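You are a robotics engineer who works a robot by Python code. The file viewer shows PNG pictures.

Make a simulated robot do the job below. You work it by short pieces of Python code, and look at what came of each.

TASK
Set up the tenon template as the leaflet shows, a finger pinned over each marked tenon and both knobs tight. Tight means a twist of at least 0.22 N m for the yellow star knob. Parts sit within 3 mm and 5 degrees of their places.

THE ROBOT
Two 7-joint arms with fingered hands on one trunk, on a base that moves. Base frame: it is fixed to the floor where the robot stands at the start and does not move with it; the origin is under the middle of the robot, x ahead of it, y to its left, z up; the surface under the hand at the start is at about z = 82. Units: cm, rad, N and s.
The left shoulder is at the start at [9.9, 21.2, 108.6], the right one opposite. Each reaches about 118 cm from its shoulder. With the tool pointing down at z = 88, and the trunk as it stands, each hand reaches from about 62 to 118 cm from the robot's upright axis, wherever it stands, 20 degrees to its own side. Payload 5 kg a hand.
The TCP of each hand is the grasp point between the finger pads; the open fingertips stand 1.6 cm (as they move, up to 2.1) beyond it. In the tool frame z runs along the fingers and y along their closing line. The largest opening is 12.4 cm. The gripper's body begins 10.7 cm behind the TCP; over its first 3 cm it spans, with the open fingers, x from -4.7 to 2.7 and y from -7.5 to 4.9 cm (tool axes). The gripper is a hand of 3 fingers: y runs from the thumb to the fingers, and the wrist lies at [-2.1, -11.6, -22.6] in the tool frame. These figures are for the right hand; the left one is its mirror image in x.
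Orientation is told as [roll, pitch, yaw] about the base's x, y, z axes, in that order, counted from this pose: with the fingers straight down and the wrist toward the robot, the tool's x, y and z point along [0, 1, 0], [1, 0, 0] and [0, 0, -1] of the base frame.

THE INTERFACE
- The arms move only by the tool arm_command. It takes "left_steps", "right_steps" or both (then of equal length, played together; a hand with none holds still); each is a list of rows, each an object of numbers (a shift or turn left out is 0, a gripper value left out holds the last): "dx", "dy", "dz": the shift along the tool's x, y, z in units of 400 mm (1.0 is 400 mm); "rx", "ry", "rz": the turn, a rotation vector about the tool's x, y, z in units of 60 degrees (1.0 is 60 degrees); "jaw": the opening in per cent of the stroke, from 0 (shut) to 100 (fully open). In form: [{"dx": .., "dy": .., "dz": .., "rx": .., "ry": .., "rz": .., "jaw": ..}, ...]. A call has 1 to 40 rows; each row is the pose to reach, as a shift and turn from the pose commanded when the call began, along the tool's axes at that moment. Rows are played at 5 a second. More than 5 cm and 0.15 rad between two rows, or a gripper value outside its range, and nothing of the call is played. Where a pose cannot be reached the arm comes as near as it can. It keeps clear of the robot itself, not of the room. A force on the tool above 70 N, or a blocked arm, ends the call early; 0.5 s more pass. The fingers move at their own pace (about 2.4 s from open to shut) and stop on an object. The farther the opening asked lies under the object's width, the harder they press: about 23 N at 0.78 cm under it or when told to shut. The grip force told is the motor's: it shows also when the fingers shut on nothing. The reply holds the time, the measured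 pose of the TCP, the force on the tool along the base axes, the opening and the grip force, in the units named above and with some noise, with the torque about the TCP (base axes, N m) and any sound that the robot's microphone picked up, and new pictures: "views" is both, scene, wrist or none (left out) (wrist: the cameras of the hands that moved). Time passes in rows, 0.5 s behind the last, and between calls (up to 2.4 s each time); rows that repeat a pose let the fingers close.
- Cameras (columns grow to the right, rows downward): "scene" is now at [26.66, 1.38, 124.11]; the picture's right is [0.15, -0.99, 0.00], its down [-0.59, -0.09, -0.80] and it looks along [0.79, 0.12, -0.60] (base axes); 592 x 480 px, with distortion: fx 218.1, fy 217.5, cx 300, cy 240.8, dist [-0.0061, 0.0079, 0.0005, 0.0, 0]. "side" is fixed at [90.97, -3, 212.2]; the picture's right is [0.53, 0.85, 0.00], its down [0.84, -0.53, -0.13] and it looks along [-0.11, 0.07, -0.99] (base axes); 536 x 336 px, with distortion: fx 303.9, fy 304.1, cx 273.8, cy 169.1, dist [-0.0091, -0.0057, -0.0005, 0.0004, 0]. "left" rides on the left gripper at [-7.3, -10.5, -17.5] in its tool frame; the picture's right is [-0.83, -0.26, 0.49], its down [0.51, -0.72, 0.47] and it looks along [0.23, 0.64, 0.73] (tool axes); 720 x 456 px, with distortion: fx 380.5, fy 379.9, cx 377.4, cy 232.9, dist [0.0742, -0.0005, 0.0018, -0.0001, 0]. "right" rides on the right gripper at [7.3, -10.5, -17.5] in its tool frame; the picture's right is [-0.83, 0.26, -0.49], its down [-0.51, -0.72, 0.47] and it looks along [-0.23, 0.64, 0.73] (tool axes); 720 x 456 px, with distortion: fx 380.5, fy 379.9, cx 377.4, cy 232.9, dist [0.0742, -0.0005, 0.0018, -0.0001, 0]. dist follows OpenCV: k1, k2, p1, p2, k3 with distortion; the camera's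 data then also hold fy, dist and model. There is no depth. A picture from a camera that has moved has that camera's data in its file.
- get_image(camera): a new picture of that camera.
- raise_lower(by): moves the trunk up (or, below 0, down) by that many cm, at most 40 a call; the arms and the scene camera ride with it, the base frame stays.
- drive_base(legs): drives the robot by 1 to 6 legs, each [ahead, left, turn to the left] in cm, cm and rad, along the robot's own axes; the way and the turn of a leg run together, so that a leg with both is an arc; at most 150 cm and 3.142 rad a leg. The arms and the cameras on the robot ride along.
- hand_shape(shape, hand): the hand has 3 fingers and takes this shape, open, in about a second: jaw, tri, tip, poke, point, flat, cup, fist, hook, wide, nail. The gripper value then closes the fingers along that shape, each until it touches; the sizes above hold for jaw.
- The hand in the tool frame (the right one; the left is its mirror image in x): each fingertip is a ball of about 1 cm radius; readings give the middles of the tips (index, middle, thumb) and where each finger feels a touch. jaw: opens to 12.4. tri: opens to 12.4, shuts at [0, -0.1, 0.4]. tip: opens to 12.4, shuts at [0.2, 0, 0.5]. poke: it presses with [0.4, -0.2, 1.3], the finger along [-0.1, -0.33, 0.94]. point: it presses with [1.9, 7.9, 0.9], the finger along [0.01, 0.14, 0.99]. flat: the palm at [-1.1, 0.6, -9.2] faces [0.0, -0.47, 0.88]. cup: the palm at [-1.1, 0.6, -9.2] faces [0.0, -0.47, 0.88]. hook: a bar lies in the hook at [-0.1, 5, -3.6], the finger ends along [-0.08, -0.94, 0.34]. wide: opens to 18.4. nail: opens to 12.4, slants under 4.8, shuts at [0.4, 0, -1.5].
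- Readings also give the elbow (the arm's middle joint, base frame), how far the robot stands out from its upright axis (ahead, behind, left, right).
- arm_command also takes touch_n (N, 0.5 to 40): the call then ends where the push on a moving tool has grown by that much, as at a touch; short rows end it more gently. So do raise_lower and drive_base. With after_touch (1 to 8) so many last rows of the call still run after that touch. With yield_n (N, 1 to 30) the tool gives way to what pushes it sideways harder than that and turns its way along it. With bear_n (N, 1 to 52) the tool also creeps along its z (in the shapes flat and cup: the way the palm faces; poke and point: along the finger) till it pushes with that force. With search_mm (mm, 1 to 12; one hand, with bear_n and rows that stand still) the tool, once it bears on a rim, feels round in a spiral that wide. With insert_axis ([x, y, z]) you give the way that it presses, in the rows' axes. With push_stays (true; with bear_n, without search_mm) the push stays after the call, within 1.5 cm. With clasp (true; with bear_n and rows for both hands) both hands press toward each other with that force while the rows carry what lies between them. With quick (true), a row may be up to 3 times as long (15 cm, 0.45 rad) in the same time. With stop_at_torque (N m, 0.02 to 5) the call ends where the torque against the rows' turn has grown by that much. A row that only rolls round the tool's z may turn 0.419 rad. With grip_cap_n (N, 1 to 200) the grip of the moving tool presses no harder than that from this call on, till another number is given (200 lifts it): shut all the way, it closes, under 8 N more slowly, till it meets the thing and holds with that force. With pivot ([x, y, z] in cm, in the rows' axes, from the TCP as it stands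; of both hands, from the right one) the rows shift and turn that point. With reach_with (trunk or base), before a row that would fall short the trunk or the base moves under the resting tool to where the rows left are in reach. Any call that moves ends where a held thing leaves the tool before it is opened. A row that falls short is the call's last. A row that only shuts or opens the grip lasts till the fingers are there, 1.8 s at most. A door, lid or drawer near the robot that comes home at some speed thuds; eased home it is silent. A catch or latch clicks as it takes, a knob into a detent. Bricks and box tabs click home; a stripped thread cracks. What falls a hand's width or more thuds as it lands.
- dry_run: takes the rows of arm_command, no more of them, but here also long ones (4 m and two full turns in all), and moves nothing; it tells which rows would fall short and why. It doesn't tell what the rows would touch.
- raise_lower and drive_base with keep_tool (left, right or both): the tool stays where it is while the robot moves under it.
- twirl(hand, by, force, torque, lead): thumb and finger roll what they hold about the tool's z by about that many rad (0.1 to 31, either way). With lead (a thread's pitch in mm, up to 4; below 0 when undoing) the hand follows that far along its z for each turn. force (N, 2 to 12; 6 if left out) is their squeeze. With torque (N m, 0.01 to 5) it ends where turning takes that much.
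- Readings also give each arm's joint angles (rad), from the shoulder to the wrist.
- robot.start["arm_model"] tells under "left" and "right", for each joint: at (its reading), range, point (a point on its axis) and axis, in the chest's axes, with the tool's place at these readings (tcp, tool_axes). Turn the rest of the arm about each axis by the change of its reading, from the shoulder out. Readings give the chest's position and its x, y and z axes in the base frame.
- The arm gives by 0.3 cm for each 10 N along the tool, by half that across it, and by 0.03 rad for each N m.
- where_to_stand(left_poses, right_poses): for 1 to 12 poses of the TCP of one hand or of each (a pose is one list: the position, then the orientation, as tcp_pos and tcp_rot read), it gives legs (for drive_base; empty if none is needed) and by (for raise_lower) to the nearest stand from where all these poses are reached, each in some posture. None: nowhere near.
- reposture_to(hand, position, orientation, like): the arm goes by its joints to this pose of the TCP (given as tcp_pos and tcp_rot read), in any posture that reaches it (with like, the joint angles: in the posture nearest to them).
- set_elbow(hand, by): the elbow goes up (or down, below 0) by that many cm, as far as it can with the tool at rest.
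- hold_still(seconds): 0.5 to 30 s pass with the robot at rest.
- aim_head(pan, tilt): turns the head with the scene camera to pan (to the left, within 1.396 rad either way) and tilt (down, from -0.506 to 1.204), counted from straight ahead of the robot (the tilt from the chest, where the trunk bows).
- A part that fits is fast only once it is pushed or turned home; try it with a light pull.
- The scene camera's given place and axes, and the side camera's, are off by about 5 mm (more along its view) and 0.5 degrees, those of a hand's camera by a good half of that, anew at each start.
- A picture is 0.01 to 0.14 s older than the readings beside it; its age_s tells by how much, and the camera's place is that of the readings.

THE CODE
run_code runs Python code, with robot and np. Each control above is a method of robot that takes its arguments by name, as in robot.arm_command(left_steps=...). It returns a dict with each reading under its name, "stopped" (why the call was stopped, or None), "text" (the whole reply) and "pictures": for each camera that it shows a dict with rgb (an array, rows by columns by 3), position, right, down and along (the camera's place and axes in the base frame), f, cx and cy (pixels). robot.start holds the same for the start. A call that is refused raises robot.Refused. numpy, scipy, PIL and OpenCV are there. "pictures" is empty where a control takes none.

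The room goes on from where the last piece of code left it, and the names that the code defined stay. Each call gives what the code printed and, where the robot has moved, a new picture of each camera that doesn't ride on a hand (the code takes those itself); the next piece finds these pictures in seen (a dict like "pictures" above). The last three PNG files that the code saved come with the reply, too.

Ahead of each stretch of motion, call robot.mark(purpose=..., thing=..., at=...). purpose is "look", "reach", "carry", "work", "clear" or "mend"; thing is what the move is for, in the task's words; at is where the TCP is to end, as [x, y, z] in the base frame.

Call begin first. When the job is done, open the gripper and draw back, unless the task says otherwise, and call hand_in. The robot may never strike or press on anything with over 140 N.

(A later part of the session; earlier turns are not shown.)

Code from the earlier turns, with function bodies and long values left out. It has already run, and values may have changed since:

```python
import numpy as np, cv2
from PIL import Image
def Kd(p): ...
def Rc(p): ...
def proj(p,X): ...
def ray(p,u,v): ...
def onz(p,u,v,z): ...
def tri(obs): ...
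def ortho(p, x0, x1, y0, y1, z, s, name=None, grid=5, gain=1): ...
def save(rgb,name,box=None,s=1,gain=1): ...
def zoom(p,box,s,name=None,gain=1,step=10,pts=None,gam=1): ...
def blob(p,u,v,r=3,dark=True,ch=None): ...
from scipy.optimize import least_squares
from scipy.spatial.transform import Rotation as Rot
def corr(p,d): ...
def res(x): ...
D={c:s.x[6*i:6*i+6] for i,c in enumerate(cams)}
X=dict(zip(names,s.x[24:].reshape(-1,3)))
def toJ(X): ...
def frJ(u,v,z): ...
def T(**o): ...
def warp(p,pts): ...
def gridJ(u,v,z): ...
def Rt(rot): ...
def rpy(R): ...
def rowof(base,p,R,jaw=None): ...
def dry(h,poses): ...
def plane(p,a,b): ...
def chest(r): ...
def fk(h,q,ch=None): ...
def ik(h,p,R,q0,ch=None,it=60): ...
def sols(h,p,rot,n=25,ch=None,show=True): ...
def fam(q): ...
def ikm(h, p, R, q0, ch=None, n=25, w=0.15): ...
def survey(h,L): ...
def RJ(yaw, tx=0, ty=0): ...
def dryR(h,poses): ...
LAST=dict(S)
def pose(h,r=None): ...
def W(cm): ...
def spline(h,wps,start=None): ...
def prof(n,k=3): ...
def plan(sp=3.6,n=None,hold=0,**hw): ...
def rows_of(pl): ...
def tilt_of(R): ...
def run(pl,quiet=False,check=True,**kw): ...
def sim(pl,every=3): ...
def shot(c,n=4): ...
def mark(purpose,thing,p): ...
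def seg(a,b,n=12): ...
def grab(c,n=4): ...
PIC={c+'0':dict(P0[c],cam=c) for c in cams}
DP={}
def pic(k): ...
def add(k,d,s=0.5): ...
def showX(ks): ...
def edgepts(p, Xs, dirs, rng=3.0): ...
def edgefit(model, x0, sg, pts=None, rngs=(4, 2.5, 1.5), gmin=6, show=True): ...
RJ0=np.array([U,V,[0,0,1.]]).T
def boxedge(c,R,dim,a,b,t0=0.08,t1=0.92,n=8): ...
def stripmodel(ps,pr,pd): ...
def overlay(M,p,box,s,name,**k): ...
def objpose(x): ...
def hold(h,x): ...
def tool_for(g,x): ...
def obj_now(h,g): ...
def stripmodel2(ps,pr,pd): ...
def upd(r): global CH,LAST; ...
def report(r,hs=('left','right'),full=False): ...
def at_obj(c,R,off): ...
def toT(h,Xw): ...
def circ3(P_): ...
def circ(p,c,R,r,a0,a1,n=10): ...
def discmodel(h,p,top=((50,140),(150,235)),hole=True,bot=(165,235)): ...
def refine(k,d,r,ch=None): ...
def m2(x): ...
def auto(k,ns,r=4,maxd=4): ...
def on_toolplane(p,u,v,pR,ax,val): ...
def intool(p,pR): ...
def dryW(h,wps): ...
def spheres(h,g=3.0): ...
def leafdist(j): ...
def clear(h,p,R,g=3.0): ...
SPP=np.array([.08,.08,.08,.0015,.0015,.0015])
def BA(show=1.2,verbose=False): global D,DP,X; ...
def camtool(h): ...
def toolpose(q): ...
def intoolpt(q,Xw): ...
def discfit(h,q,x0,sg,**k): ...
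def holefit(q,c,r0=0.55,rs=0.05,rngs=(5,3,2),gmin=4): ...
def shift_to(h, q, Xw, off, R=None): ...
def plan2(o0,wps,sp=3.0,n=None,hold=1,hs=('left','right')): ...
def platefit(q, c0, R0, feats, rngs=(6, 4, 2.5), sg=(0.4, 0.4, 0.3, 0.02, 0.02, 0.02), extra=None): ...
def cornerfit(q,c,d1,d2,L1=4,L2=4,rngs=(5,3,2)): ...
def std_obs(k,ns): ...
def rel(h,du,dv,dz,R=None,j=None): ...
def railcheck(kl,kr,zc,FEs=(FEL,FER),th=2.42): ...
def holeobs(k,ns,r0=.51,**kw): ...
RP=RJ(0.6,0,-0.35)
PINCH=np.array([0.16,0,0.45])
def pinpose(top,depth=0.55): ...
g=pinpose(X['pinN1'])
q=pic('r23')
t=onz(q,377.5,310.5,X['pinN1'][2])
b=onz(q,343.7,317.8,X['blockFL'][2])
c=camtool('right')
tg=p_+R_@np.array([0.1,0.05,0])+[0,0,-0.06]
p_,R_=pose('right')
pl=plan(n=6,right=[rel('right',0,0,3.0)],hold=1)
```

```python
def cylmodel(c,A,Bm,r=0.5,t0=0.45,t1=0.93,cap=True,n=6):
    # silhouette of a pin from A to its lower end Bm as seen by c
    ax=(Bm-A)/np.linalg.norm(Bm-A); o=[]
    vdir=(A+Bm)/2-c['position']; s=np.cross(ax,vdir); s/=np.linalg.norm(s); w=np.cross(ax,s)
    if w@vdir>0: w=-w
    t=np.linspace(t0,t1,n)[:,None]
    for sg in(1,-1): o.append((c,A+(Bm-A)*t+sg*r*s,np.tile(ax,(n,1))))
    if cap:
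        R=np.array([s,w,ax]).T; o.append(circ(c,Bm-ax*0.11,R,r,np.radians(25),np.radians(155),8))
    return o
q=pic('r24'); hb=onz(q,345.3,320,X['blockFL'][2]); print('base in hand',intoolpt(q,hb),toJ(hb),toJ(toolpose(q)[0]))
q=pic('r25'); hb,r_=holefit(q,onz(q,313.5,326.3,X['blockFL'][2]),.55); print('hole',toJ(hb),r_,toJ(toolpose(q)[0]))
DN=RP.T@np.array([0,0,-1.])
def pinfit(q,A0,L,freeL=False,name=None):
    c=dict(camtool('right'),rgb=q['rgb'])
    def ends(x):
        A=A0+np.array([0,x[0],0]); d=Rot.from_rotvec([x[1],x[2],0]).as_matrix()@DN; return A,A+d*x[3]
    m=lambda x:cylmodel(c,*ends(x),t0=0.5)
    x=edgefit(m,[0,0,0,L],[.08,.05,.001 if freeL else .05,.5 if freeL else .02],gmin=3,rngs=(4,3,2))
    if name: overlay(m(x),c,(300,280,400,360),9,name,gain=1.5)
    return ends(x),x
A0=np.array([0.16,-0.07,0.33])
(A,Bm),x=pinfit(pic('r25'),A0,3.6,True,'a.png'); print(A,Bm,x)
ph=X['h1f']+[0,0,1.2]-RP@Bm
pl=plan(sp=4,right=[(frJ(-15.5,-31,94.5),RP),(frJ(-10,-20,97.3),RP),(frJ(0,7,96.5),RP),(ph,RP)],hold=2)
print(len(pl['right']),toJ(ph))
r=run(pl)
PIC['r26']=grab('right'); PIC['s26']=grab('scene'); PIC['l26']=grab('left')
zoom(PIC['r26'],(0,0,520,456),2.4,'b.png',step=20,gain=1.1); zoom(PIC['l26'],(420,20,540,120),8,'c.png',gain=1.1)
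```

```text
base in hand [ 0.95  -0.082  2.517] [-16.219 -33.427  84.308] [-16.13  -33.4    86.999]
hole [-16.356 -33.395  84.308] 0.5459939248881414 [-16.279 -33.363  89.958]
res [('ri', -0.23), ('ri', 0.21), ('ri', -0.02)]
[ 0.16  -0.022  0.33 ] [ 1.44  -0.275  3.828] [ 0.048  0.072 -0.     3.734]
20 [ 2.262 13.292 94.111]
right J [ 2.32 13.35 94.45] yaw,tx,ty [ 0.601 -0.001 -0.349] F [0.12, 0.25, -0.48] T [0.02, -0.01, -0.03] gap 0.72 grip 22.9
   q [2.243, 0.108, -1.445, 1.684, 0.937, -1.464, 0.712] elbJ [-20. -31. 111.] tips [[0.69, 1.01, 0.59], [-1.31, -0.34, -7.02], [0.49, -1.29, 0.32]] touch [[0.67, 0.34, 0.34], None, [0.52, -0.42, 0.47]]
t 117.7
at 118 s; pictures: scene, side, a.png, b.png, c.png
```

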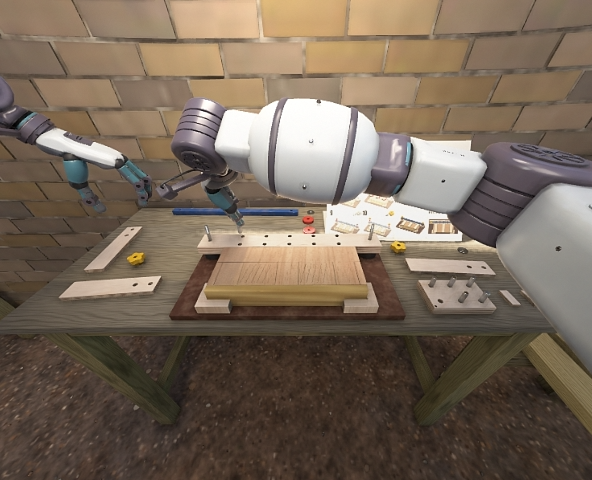

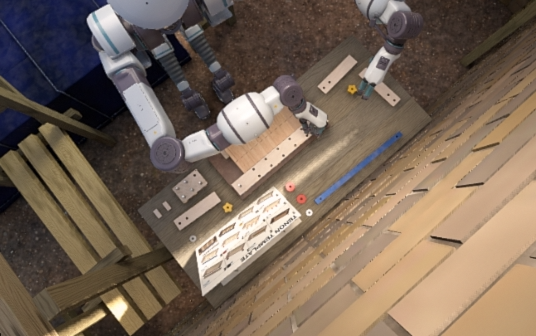

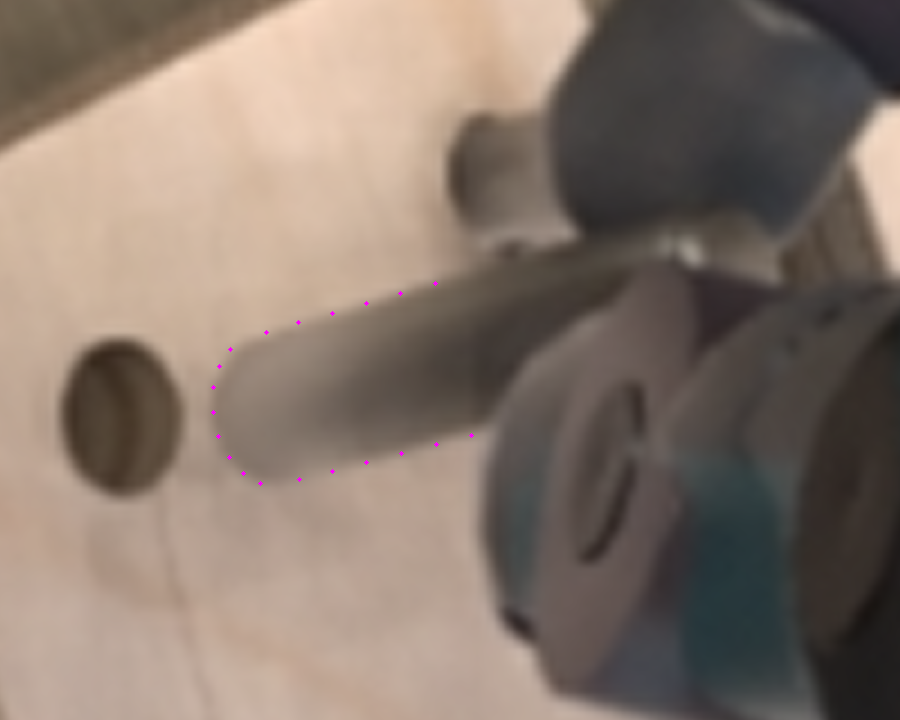

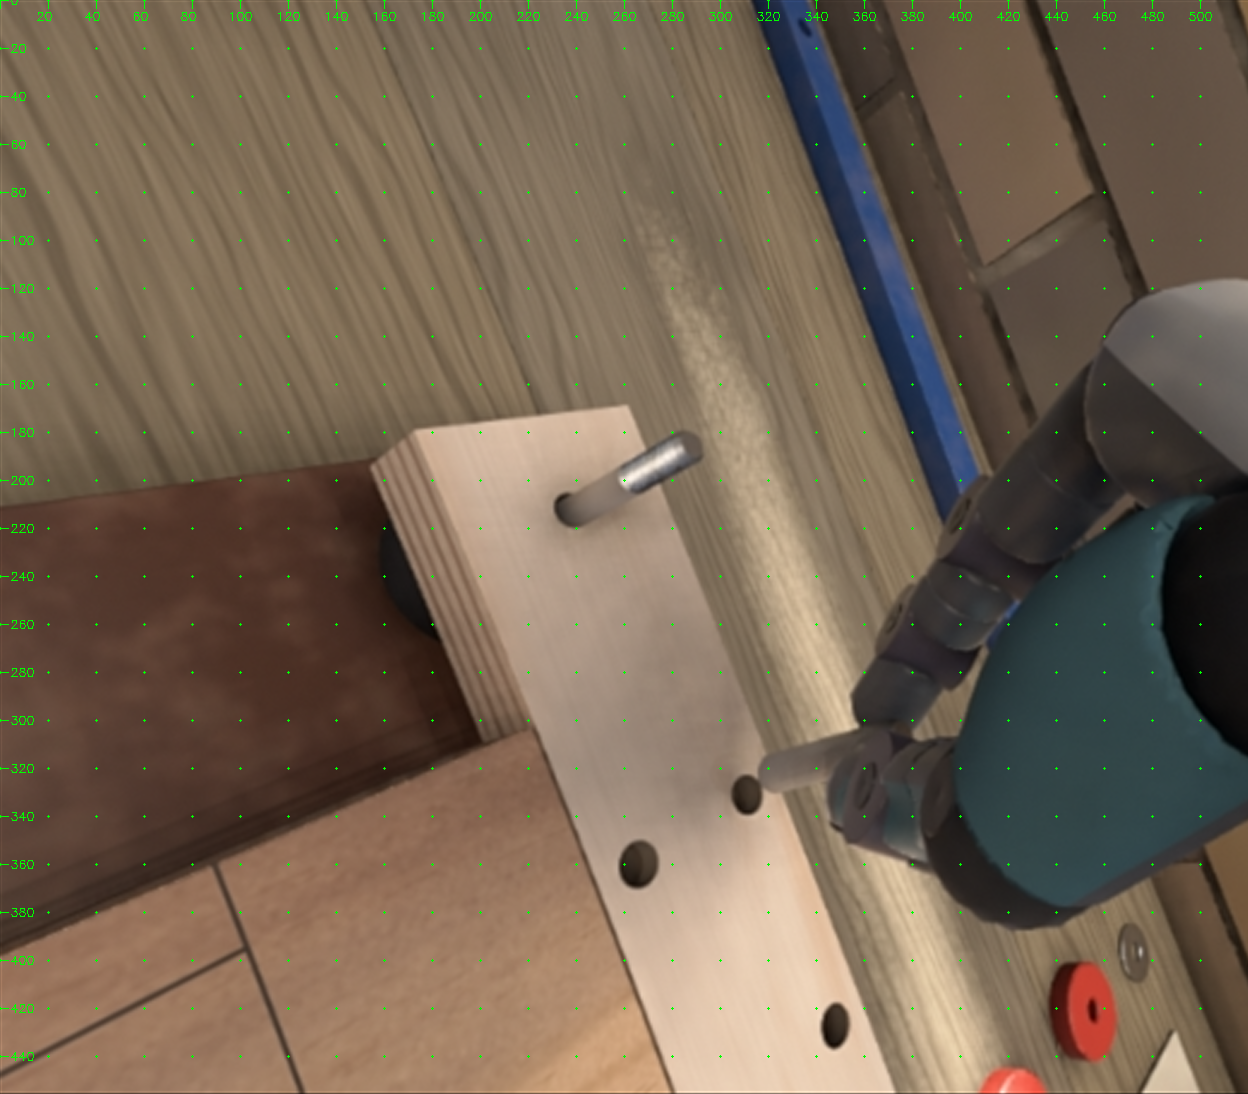

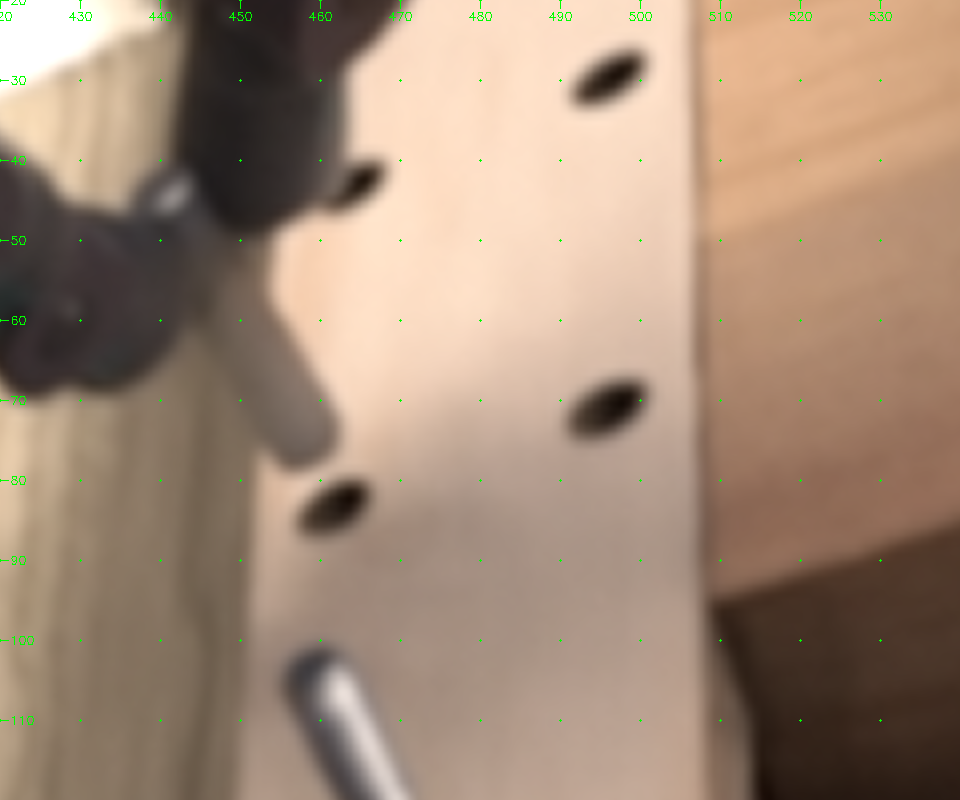

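```python
def locate(k,obs,s=0.3):
    # refine one picture's pose against the fixed landmarks
    h=PIC[k]['cam']; ns=list(obs); Xs=np.array([X[n_] for n_ in ns]); uv=np.array([obs[n_] for n_ in ns])
    f=lambda d:np.r_[((proj(corr(PIC[k],D[h]+d),Xs)-uv)/s).ravel(),d/(SPP*1.3)]
    DP[k]=least_squares(f,np.zeros(6),loss='soft_l1',x_scale=SPP).x
    print(k,'rms %.2f'%np.sqrt(np.mean((f(DP[k])[:-6]*s)**2)),np.round(DP[k][:3],2),np.round(DP[k][3:]*1e3,1))
o=holeobs('r26',['h1n','h1f','h2f']); o.update({'studLt':(287.7,185.3)}); o.update(auto('r26',['redF'],r=6)); locate('r26',o)
o=holeobs('l26',['h1n','h1f','h2n','fA1','fA2']); o.update({'knobL':(512.6,387.8),'studLt':(459.5,103.8)}); locate('l26',o)
def pinworld(qs,B0,d0=np.array([0,0,-1.]),L=3.4,name=None,t0=0.5,sg=(.3,.3,.3,.1,.1)):
    def ends(x):
        Bm=B0+x[:3]; d=Rot.from_rotvec([x[3],x[4],0]).as_matrix()@d0; return Bm-d*L,Bm
    def m(x):
        o=[]
        for q in qs: o+=cylmodel(q,*ends(x),t0=t0)
        return o
    x=edgefit(m,np.zeros(5),sg,gmin=3,rngs=(6,4,3,2,1.5))
    A,Bm=ends(x)
    if name:
        ims=[]
        for q in qs:
            uv=proj(q,Bm); w={'right':40,'left':30,'scene':15}[q['cam']]
            ims.append(zoom(q,np.r_[np.round(uv)-w,np.round(uv)+w],300/w,None,step=0,gain=1.4,pts=np.vstack([proj(q,Xs) for q_,Xs,ds in m(x) if q_ is q])))
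        Image.fromarray(np.hstack(ims)).save(name)
    return Bm,(Bm-A)/L
qr,ql_=pic('r26'),pic('l26')
B0,e=tri([(qr,321.5,323),(ql_,457.5,75)]); print(toJ(B0),e)
Bm,d=pinworld([qr,ql_],B0,name='a.png'); print('bottom',toJ(Bm),'dir',RJ0.T@d,'hole',toJ(X['h1f']),'in hand',intoolpt(qr,Bm),toolpose(qr)[1].T@d)
zoom(PIC['s26'],(225,205,260,250),16,'b.png',pts=proj(pic('s26'),np.array([Bm,Bm-d*1.5,X['h1f']])),step=0)
```

```text
r26 {'h1n': [1.3, -2.5], 'h1f': [1.0, -2.1], 'h2f': [1.1, -2.1]}
r26 rms 0.18 [-0.09  0.13  0.04] [-0.3 -0.3 -1.6]
l26 {'h1n': [-1.2, -0.7], 'h1f': [-1.1, -0.6], 'h2n': [-1.1, -0.7], 'fA1': [-2.4, -1.6], 'fA2': [-2.8, -2.1]}
l26 rms 0.14 [ 0.09  0.1  -0.08] [-0.4  0.6 -0.7]
[ 1.88  13.566 90.243] [array([ 1.1, -0.1]), array([0.6, 0.3])]
res [('ri', 0.1), ('ri', -0.01), ('ri', 0.08), ('le', -0.42), ('le', 0.35), ('le', -0.23)]
bottom [ 1.805 13.622 90.167] dir [-0.081 -0.031 -0.996] hole [ 2.012 13.17  88.821] in hand [ 1.981 -0.346  3.783] [ 0.362 -0.085  0.928]
at 118 s; pictures: a.png, b.png
```

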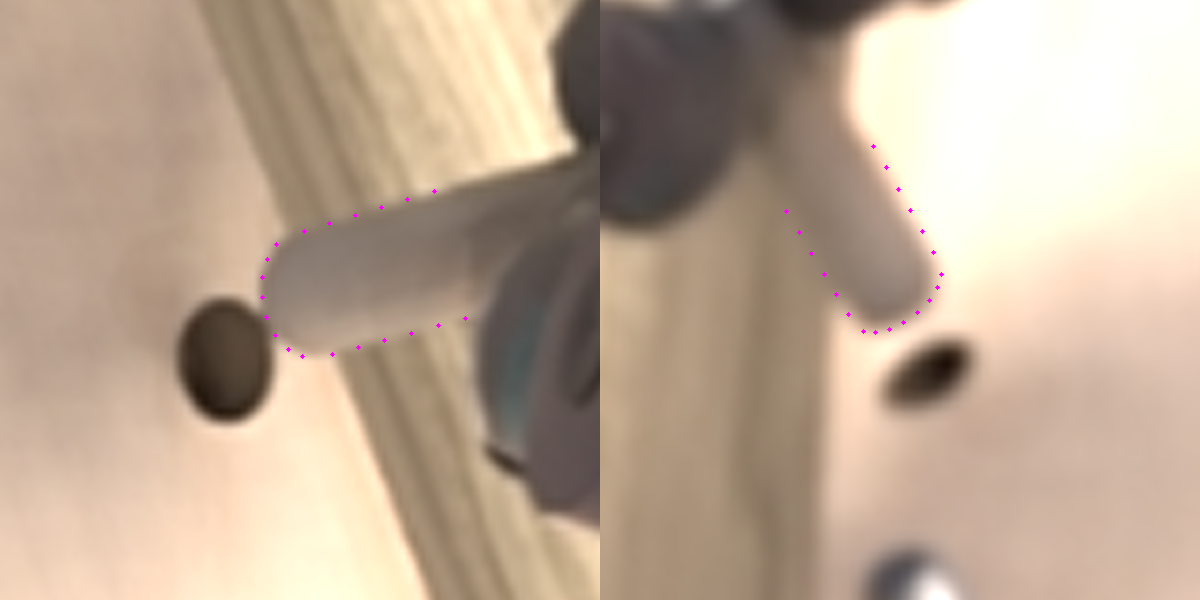

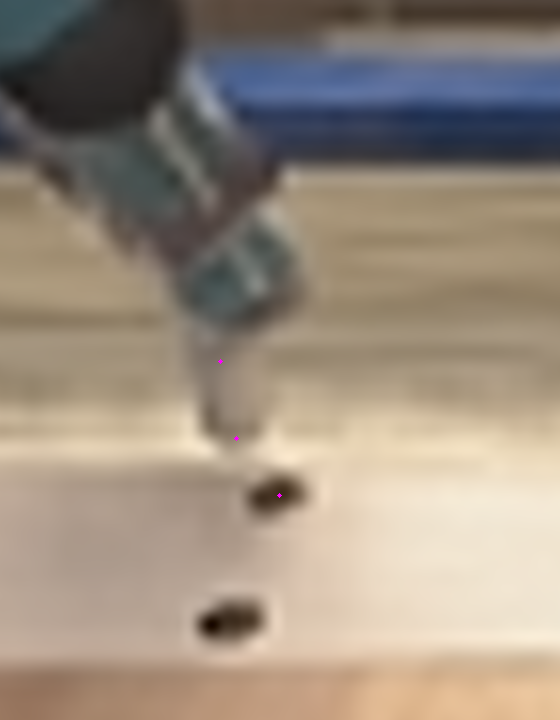

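```python
def rot_between(a,b):
    v=np.cross(a,b); s=np.linalg.norm(v); return Rot.from_rotvec(v/max(s,1e-9)*np.arctan2(s,a@b)).as_matrix()
def move_pt(h,q,Bm,Bt,dR=np.eye(3)):
    # turn the hand by dR and bring the held point Bm (seen in picture q) to Bt
    pc,Rc_=toolpose(q); p,R=pose(h); return p+(Bt-dR@(Bm-pc)-pc),dR@R
dR=rot_between(d,np.array([0,0,-1.]))
tg=move_pt('right',qr,Bm,X['h1f']+[0,0,0.45],dR)
r=run(plan(n=5,right=[tg],hold=2))
def pincheck(k,hole,B0,useleft=True,name='a.png',others=None,t0=0.5):
    PIC['r'+k]=grab('right'); o=holeobs('r'+k,others); 
    o.update(auto('r'+k,[n_ for n_ in('redF','redN','blueR') if n_ in VISR],r=6)); locate('r'+k,o); qs=[pic('r'+k)]
    if useleft: PIC['l'+k]=grab('left'); DP['l'+k]=DP[LREF]; qs.append(pic('l'+k))
    Bm,d=pinworld(qs,B0,name=name,t0=t0)
    print('bottom',toJ(Bm),'dir',RJ0.T@d,'need',(toJ(X[hole])-toJ(Bm)),'in hand',intoolpt(qs[0],Bm)); return qs[0],Bm,d
VISR=['redF']; LREF='l26'
qr,Bm,d=pincheck('27','h1f',X['h1f']+[0,0,.45],others=['h1n','h2f'])
```

```text
Traceback (most recent call last):
  File "code69", line 9, in <module>
    r=run(plan(n=5,right=[tg],hold=2))
          ~~~~^^^^^^^^^^^^^^^^^^^^^^^
  File "code16", line 28, in plan
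    sp_={h:spline(h,w) for h,w in hw.items() if w}
           ~~~~~~^^^^^
  File "code16", line 14, in spline
    rv.append(Rot.from_matrix(Rn@R0.T).as_rotvec()); js.append(w[2] if len(w)>2 and w[2] is not None else js[-1])
              ~~~~~~~~~~~~~~~^^^^^^^^^
ValueError: Expected `matrix` to have shape (3, 3) or (N, 3, 3), got ()
at 118 s; pictures: none, as the robot has not moved
```

```python
_BASE0=np.array([[0,1,0],[1,0,0],[0,0,-1.]]).T
def Rt(rot): return Rot.from_euler('xyz',rot).as_matrix()@_BASE0
def rpy(R): return Rot.from_matrix(R@_BASE0.T).as_euler('xyz')
tg=move_pt('right',qr,Bm,X['h1f']+[0,0,0.45],dR); print(toJ(tg[0]),tilt_of(tg[1]))
r=run(plan(n=5,right=[tg],hold=2))
def pincheck(k,hole,Bg,useleft=True,name='a.png',others=None,t0=0.5):
    PIC['r'+k]=grab('right'); o=holeobs('r'+k,others); 
    o.update(auto('r'+k,[n_ for n_ in('redF','redN','blueR') if n_ in VISR],r=6)); locate('r'+k,o); qs=[pic('r'+k)]
    if useleft: PIC['l'+k]=grab('left'); DP['l'+k]=DP[LREF]; qs.append(pic('l'+k))
    Bm,d=pinworld(qs,Bg,name=name,t0=t0)
    print('bottom',toJ(Bm),'dir',RJ0.T@d,'need',(toJ(X[hole])-toJ(Bm)),'in hand',intoolpt(qs[0],Bm)); return qs[0],Bm,d
VISR=['redF']; LREF='l26'
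qr,Bm,d=pincheck('27','h1f',X['h1f']+[0,0,.45],others=['h1n','h2f'])
```

```text
[ 2.177 12.762 93.578] [ 0.602 -0.085 -0.369]
right J [ 1.94 12.83 93.51] yaw,tx,ty [ 0.602 -0.081 -0.371] F [0.68, -0.19, 0.25] T [-0.02, -0.01, 0.0] gap 0.72 grip 23.0
   q [2.222, 0.147, -1.466, 1.763, 0.836, -1.44, 0.775] elbJ [-20. -33. 110.] tips [[0.69, 1.01, 0.59], [-1.31, -0.34, -7.02], [0.49, -1.29, 0.32]] touch [[0.68, 0.45, 0.43], None, [0.56, -0.47, 0.44]]
t 119.2
r27 {'h1n': [-1.0, -2.3], 'h2f': [-1.0, -1.9]}
r27 rms 0.08 [ 0.04  0.13 -0.01] [ 1.   0.1 -1.2]
res [('ri', 0.2), ('ri', 0.12), ('ri', -0.12), ('le', -0.29), ('le', 0.56), ('le', 0.17)]
bottom [ 2.003 13.157 88.707] dir [ 0.06   0.09  -0.994] need [0.009 0.013 0.114] in hand [ 2.217 -0.217  4.259]
at 119 s; pictures: scene, side, a.png
```

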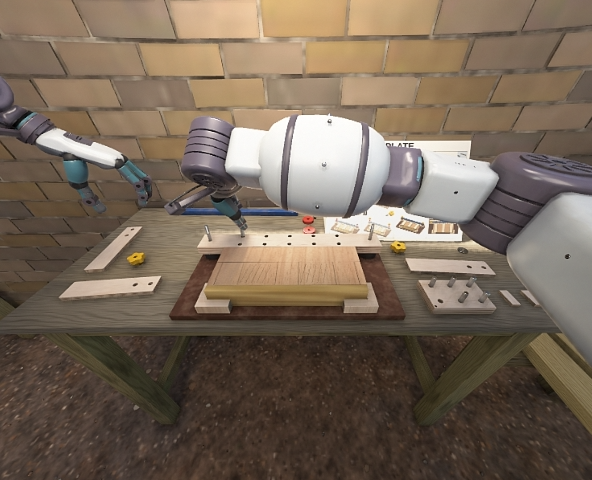

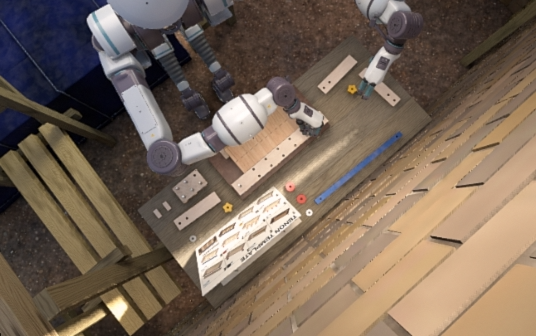

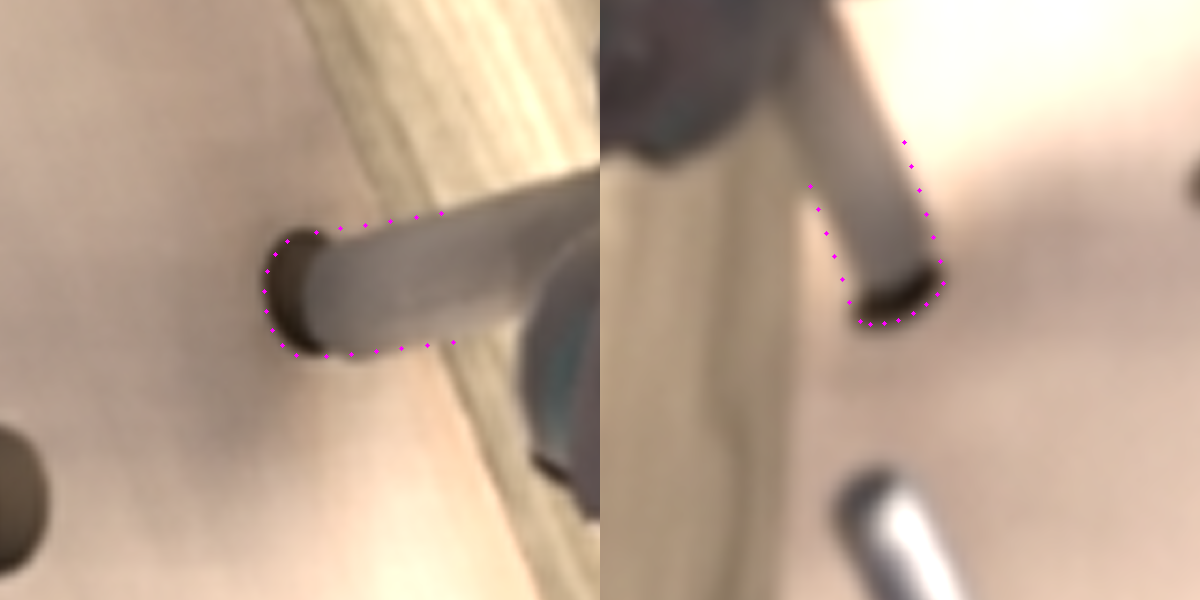

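```python
Bh=np.array([1.981,-0.346,3.783]); dh=np.array([0.362,-0.085,0.928])
pc,Rc_=toolpose(qr); Bm=pc+Rc_@Bh; d=Rc_@dh; print(toJ(Bm),RJ0.T@d,'need',toJ(X['h1f'])-toJ(Bm))
def showpin(qs,Bm,d,name='a.png',L=3.4):
    ims=[]
    for q in qs:
        uv=proj(q,Bm); w={'right':40,'left':30,'scene':15}[q['cam']]
        ims.append(zoom(q,np.r_[np.round(uv)-w,np.round(uv)+w],300/w,None,step=0,gain=1.4,pts=np.vstack([proj(q,Xs) for q_,Xs,ds in cylmodel(q,Bm-d*L,Bm)])))
    Image.fromarray(np.hstack(ims)).save(name)
showpin([qr,pic('l27')],Bm,d)
```

```text
[ 1.889 13.02  89.224] [-0.004  0.    -1.   ] need [ 0.123  0.15  -0.403]
at 119 s; pictures: a.png
```

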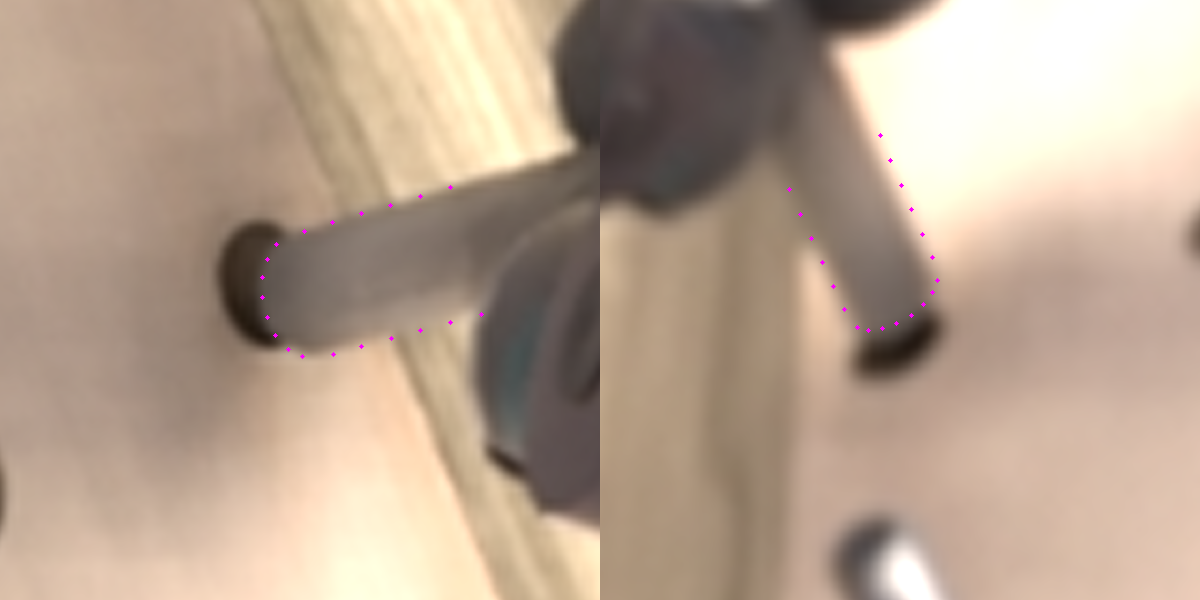

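```python
z0=Bm[2]; pz=pose('right')[0][2]
ps=[rel('right',.12,.15,dz,j=0.) for dz in(-0.05,-0.15,-0.4,-0.7,-1.0,-1.3,-1.6,-1.9,-2.2,-2.5,-2.5)]
r=run({'right':ps},touch_n=8)
print('depth',88.82-(z0+pose('right')[0][2]-pz))
PIC['r28']=grab('right'); zoom(PIC['r28'],(280,250,430,380),7,'a.png',gain=1.5)
```

```text
STOPPED: stopped in row 11 (right hand): the force on the tool changed by as much as was asked; the commanded pose now lies on the row's line, as far along as the tool got
right J [ 2.21 13.02 91.61] yaw,tx,ty [ 0.601 -0.081 -0.371] F [0.4, -0.6, 2.5] T [0.0, -0.01, -0.03] gap 0.73 grip 23.0
   q [2.19, 0.143, -1.487, 1.761, 0.805, -1.424, 0.787] elbJ [-20. -33. 108.] tips [[0.69, 1.01, 0.59], [-1.31, -0.34, -7.02], [0.49, -1.29, 0.32]] touch [[0.7, 0.42, 0.5], None, [0.57, -0.55, 0.38]]
t 122.0
depth 1.4963144366433738
at 122 s; pictures: scene, side, a.png
```

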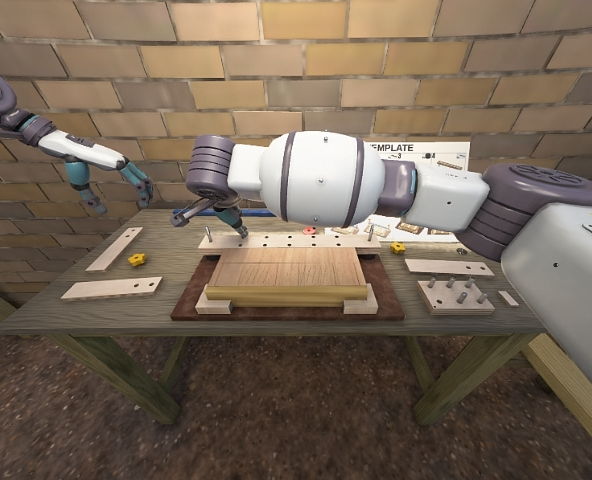

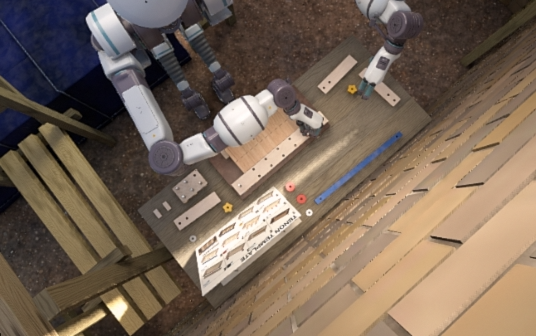

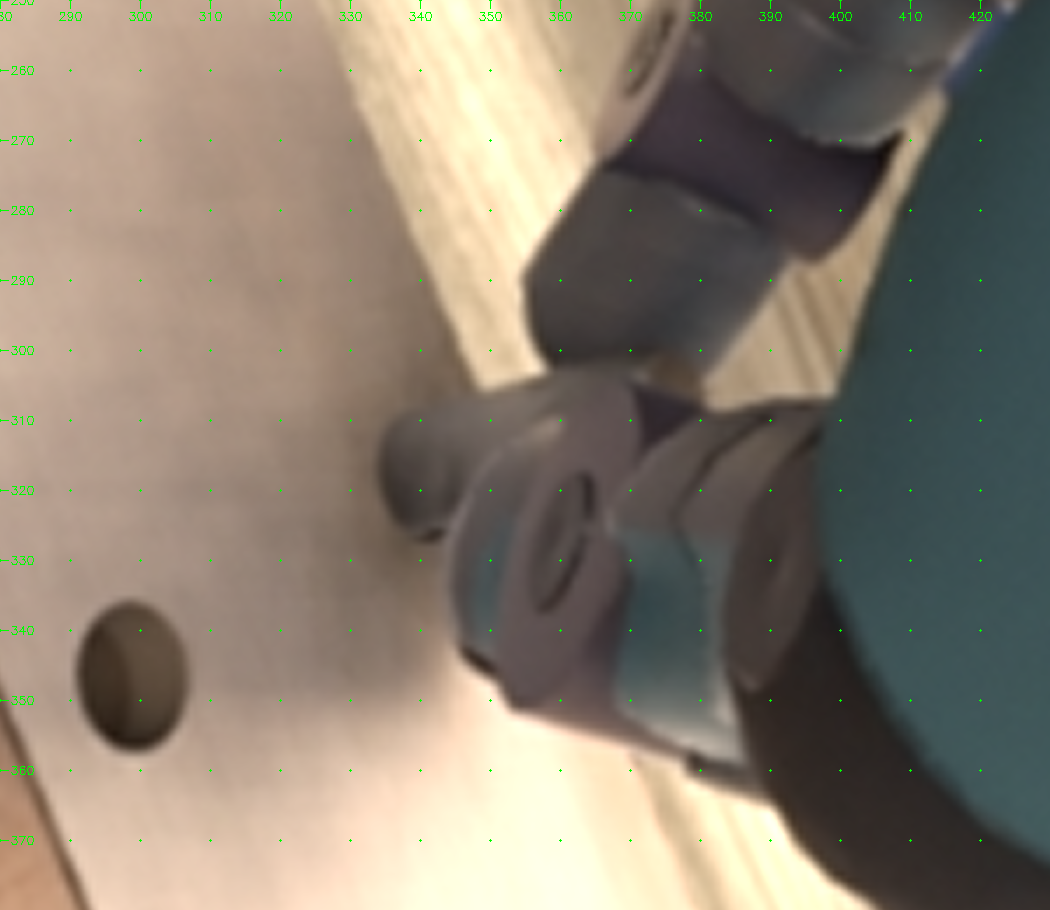

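```python
mark('work','pin',pose('right')[0])
pz=pose('right')[0][2]
ps=[rel('right',0,0,dz,j=0.) for dz in(-0.2,-0.35,-0.45,-0.45,-0.45,-0.45)]
r=run({'right':ps})
print(pose('right')[0][2]-pz)
PIC['r29']=grab('right'); zoom(PIC['r29'],(280,250,430,380),7,'a.png',gain=1.5)
```

```text
right J [ 2.08 12.98 91.4 ] yaw,tx,ty [ 0.6   -0.085 -0.369] F [-0.39, -1.25, 10.89] T [0.03, 0.04, -0.04] gap 0.74 grip 22.9
   q [2.189, 0.143, -1.487, 1.759, 0.799, -1.422, 0.787] elbJ [-20. -33. 108.] tips [[0.69, 1.01, 0.59], [-1.31, -0.34, -7.02], [0.35, -1.25, 0.3]] touch [[0.67, 0.42, 0.36], None, [0.48, -0.5, 0.22]]
t 123.2
-0.20999999999999375
at 123 s; pictures: scene, side, a.png
```

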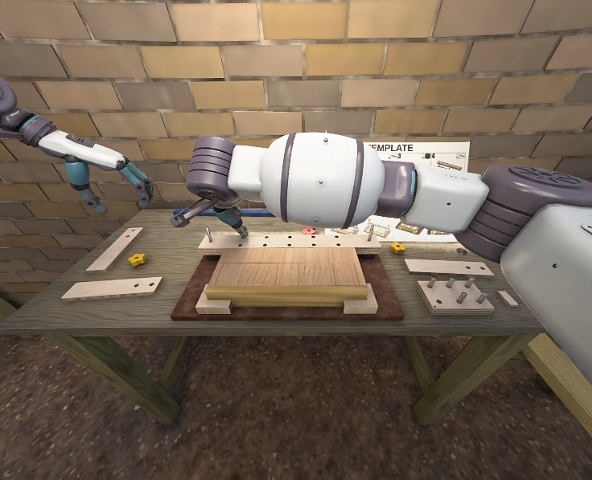

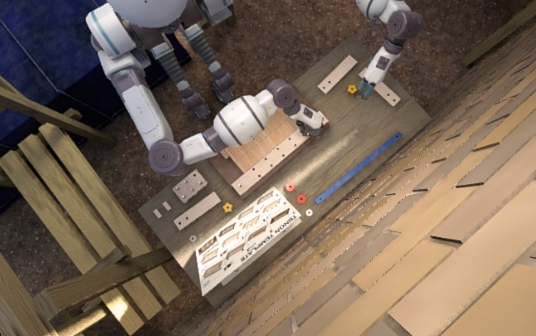

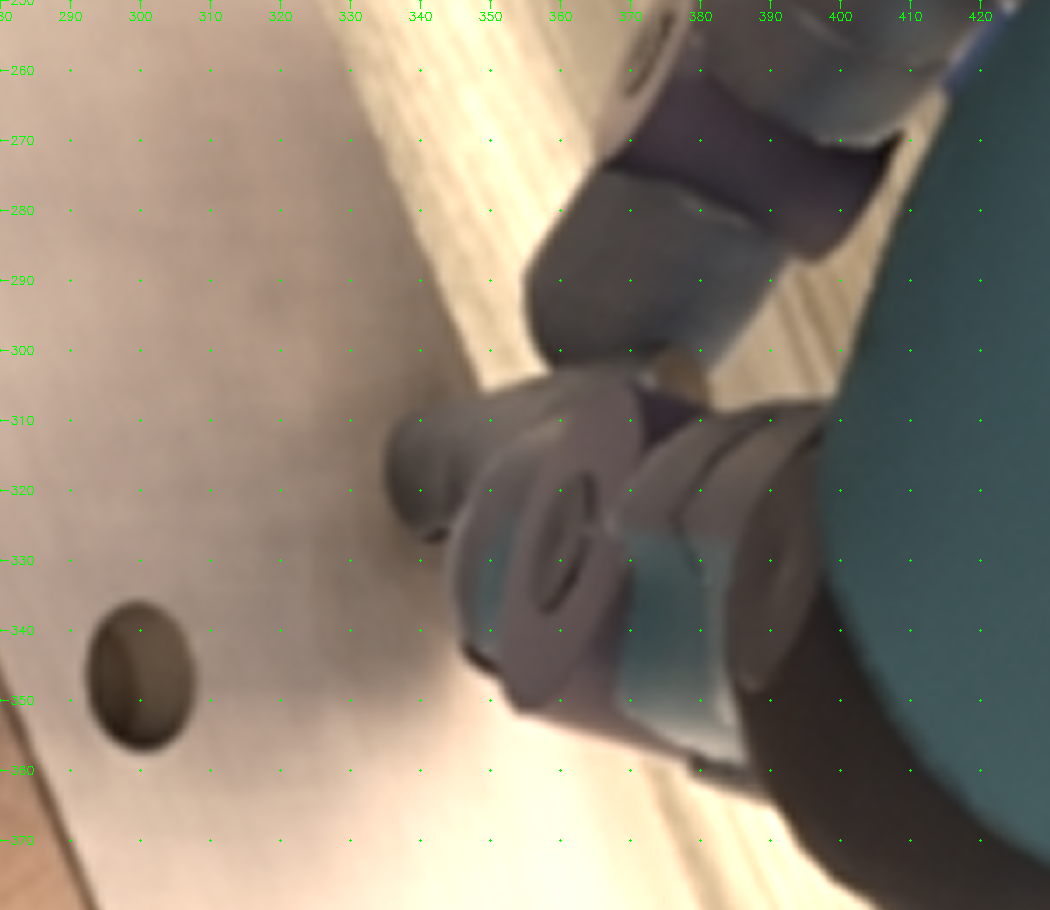

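```python
RP=RJ(0.6,-0.07,-0.36); DN=RP.T@np.array([0,0,-1.]); PINCH=np.array([0.15,-0.03,0.38])
def release_pin(up=0.35):
    p_,R_=pose('right'); mark('clear','pin',p_+[0,0,5])
    return run({'right':[(p_+[0,0,up],R_,0.),(p_+[0,0,up],R_,W(2.3))]},quiet=True)
def goto_pin(pn):
    g=pinpose(X[pn],0.6); p_,R_=pose('right'); j=toJ(p_); gj=toJ(g)
    wps=[(p_+[0,0,3],R_),(frJ(j[0]-2.5,j[1]-4,96.5),RP)]
    if j[1]>-8: wps.append((frJ(-9,-21,97),RP))
    wps+=[(frJ(gj[0]+.3,gj[1]+1,92.5),RP),(g+[0,0,2.5],RP),(g,RP)]
    mark('reach','pin',g)
    return run(plan(sp=4,right=wps,hold=2))
def pin_centre(k,pn):
    PIC[k]=grab('right'); q=pic(k); top=X[pn]; base=np.r_[top[:2],X['blockFL'][2]]
    def m(x):
        o=cylmodel(q,top+x,base+x,t0=0.05,t1=0.8,cap=False); ax=np.array([0,0,-1.]); s=np.cross(ax,base-q['position']); s/=np.linalg.norm(s); w=np.cross(s,ax)
        if w@(base-q['position'])>0: w=-w
        return o+[circ(q,base+x,np.array([s,w,ax]).T,0.545,np.radians(10),np.radians(170),9)]
    x=edgefit(m,np.zeros(3),[.12,.12,.12],gmin=3,rngs=(6,4,3,2))
    overlay(m(x),q,(300,260,420,360),7,'c.png',gain=1.5)
    a=intoolpt(q,top+x-[0,0,.6]); print('pin point in hand',a,'shift seen',RJ0.T@x); return a
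release_pin(); goto_pin('pinF1'); a=pin_centre('r30','pinF1')
PIC['l30']=grab('left'); DP['l30']=DP['l26']
print('placed pin top',proj(pic('l30'),np.array([X['h1f']+[0,0,h] for h in(2.5,2.7,2.9)]))); zoom(PIC['l30'],(430,40,490,100),12,'a.png',step=5)
```

```text
right J [-12.23 -33.49  86.69] yaw,tx,ty [ 0.614 -0.071 -0.362] F [0.38, 0.19, -0.03] T [0.0, 0.0, 0.01] gap 2.5 grip 0.0
   q [2.007, 1.257, -1.388, 2.335, 0.948, -1.04, 0.356] elbJ [-56. -69. 106.] tips [[0.18, 2.15, 0.47], [-1.3, -0.39, -5.71], [0.02, -2.22, 0.33]] touch None
t 129.2
res [('ri', -0.08), ('ri', 0.67), ('ri', 0.08)]
pin point in hand [0.208 0.105 0.31 ] shift seen [0.091 0.088 0.054]
placed pin top [[453.649  64.705]
 [452.967  63.149]
 [452.28   61.581]]
at 129 s; pictures: scene, side, c.png, a.png
```

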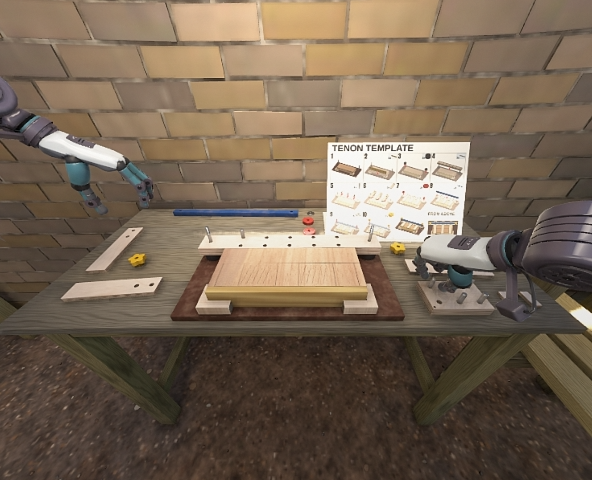

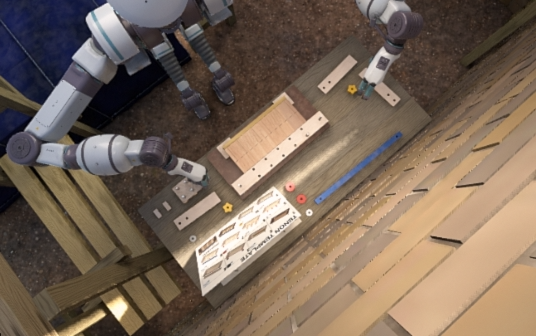

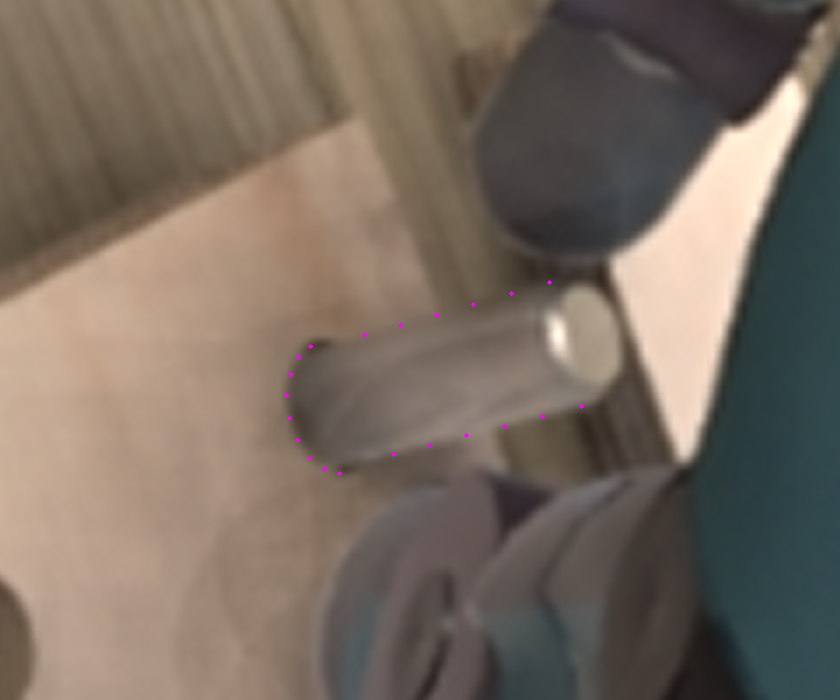

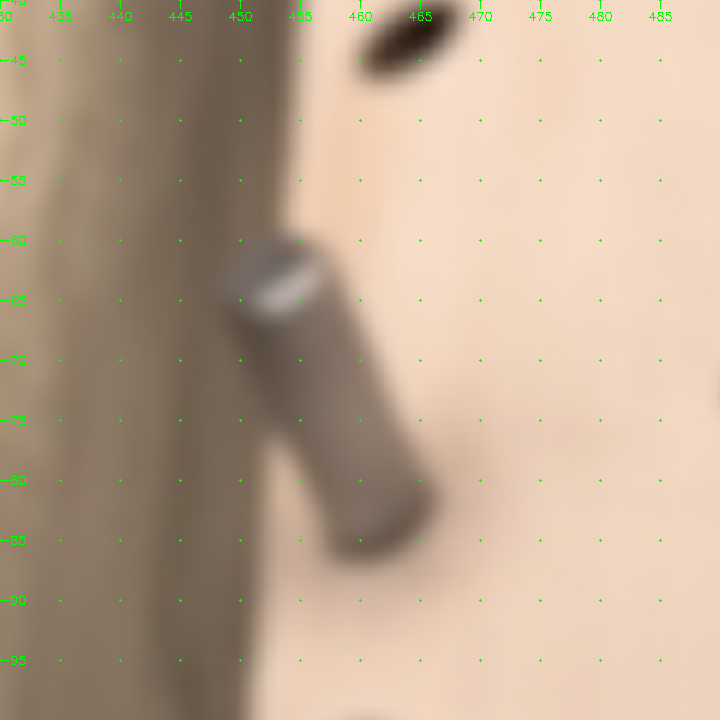

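```python
def take_pin(a,hole,cap=15):
    p_,R_=pose('right'); e=a-PINCH; e=e-DN*(e@DN)*0.5; e[1]*=0.5
    tg=p_+R_@e if np.linalg.norm(e)>0.13 else p_
    r=run({'right':[(tg,R_,0.)]},grip_cap_n=cap)
    ph=X[hole]+[0,0,1.0]-RP@(PINCH+DN*3.75); hj=toJ(ph); j=toJ(tg)
    mark('carry','pin',ph-[0,0,2.6])
    p_,R_=pose('right')
    wps=[(p_+[0,0,1.5],R_),(p_+[0,0,3.2],R_),(frJ(j[0]+1,j[1]+2.5,94.5),RP),(frJ(-9,-21,97.6),RP)]
    if hj[1]>-8: wps.append((frJ(hj[0]-2,hj[1]-6,97),RP))
    else: wps[-1]=(frJ(-8,-21,97.6),RP); wps.append((frJ(hj[0]-1.2,hj[1]-1,96.3),RP))
    wps.append((ph,RP))
    pl=plan(sp=4,right=wps,hold=2)
    # the first rows ease the pin out of its hole
    pl['right']=[(p_+[0,0,.15],R_,0.)]+pl['right']
    return run(pl)
def pin_own(k,L=3.78,name='b.png'):
    q=pic(k); t=LAST['right_touch']; A0=(np.array(t[0])+np.array(t[2]))/2
    c=dict(camtool('right'),rgb=q['rgb'])
    def ends(x):
        A=A0+x[:3]; d=Rot.from_rotvec([x[3],x[4],0]).as_matrix()@DN; return A,A+d*x[5]
    m=lambda x:cylmodel(c,*ends(x),t0=0.5)
    x=edgefit(m,[0,0,0,0,0,L],[.06,.06,.03,.06,.06,.08],gmin=3,rngs=(7,5,3,2))
    A,Bh=ends(x); d=(Bh-A)/x[5]; pc,Rc_=toolpose(q)
    overlay(m(x),c,(290,280,400,360),8,name,gain=1.5)
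    print('own: fit',x,'bottom',toJ(pc+Rc_@Bh),'dir',RJ0.T@Rc_@d,'in hand',Bh)
    return pc+Rc_@Bh,Rc_@d
take_pin(a,'h1n')
PIC['r31']=grab('right'); PIC['l31']=grab('left'); DP['l31']=DP['l26']; PIC['s31']=grab('scene')
o=holeobs('r31',['h2n','h2f']); locate('r31',o)
Bm,d=pin_own('r31')
Bm2,d2=pinworld([pic('r31'),pic('l31')],Bm,d,name='a.png'); print('two cameras',toJ(Bm2),RJ0.T@d2,'hole',toJ(X['h1n']))
zoom(PIC['r31'],(100,100,520,456),2.6,'c.png',step=20,gain=1.1)
```

```text
right J [-12.2  -33.48  86.71] yaw,tx,ty [ 0.614 -0.073 -0.362] F [0.03, 0.46, -0.04] T [-0.01, -0.06, 0.03] gap 0.66 grip 15.0
   q [2.007, 1.257, -1.388, 2.335, 0.948, -1.038, 0.358] elbJ [-56. -69. 106.] tips [[0.3, 1.11, 0.43], [-1.29, -0.52, -6.25], [0.03, -1.28, 0.37]] touch [[0.3, 0.39, 0.47], None, [0.02, -0.47, 0.31]]
t 130.9
right J [-1.23 13.02 93.95] yaw,tx,ty [ 0.61  -0.067 -0.357] F [0.18, 0.03, -0.71] T [0.03, -0.01, 0.04] gap 0.36 grip 15.5
   q [2.217, 0.15, -1.459, 1.829, 0.853, -1.478, 0.812] elbJ [-20. -33. 110.] tips [[0.46, 0.95, 0.52], [-1.27, -0.25, -7.09], [0.12, -1.43, 0.35]] touch [[0.41, 0.43, 0.57], None, [0.09, -0.57, 0.31]]
t 135.3
r31 {'h2n': [-1.2, -1.8], 'h2f': [-0.8, -1.7]}
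r31 rms 0.11 [ 0.06  0.09 -0.  ] [-0.8  0.2 -0.2]
res [('ri', -0.05), ('ri', 0.06), ('ri', -0.12)]
own: fit [ 0.011  0.025 -0.002 -0.027 -0.036  3.772] bottom [-1.095 13.036 89.753] dir [ 0.042 -0.015 -0.999] in hand [ 1.46  -0.206  4.01 ]
res [('ri', -0.05), ('ri', 0.14), ('ri', 0.1), ('le', -0.39), ('le', 0.28), ('le', -0.26)]
two cameras [-1.204 13.044 89.862] [-0.004 -0.032 -0.999] hole [-1.58  13.156 88.822]
at 135 s; pictures: scene, side, b.png, a.png, c.png
```

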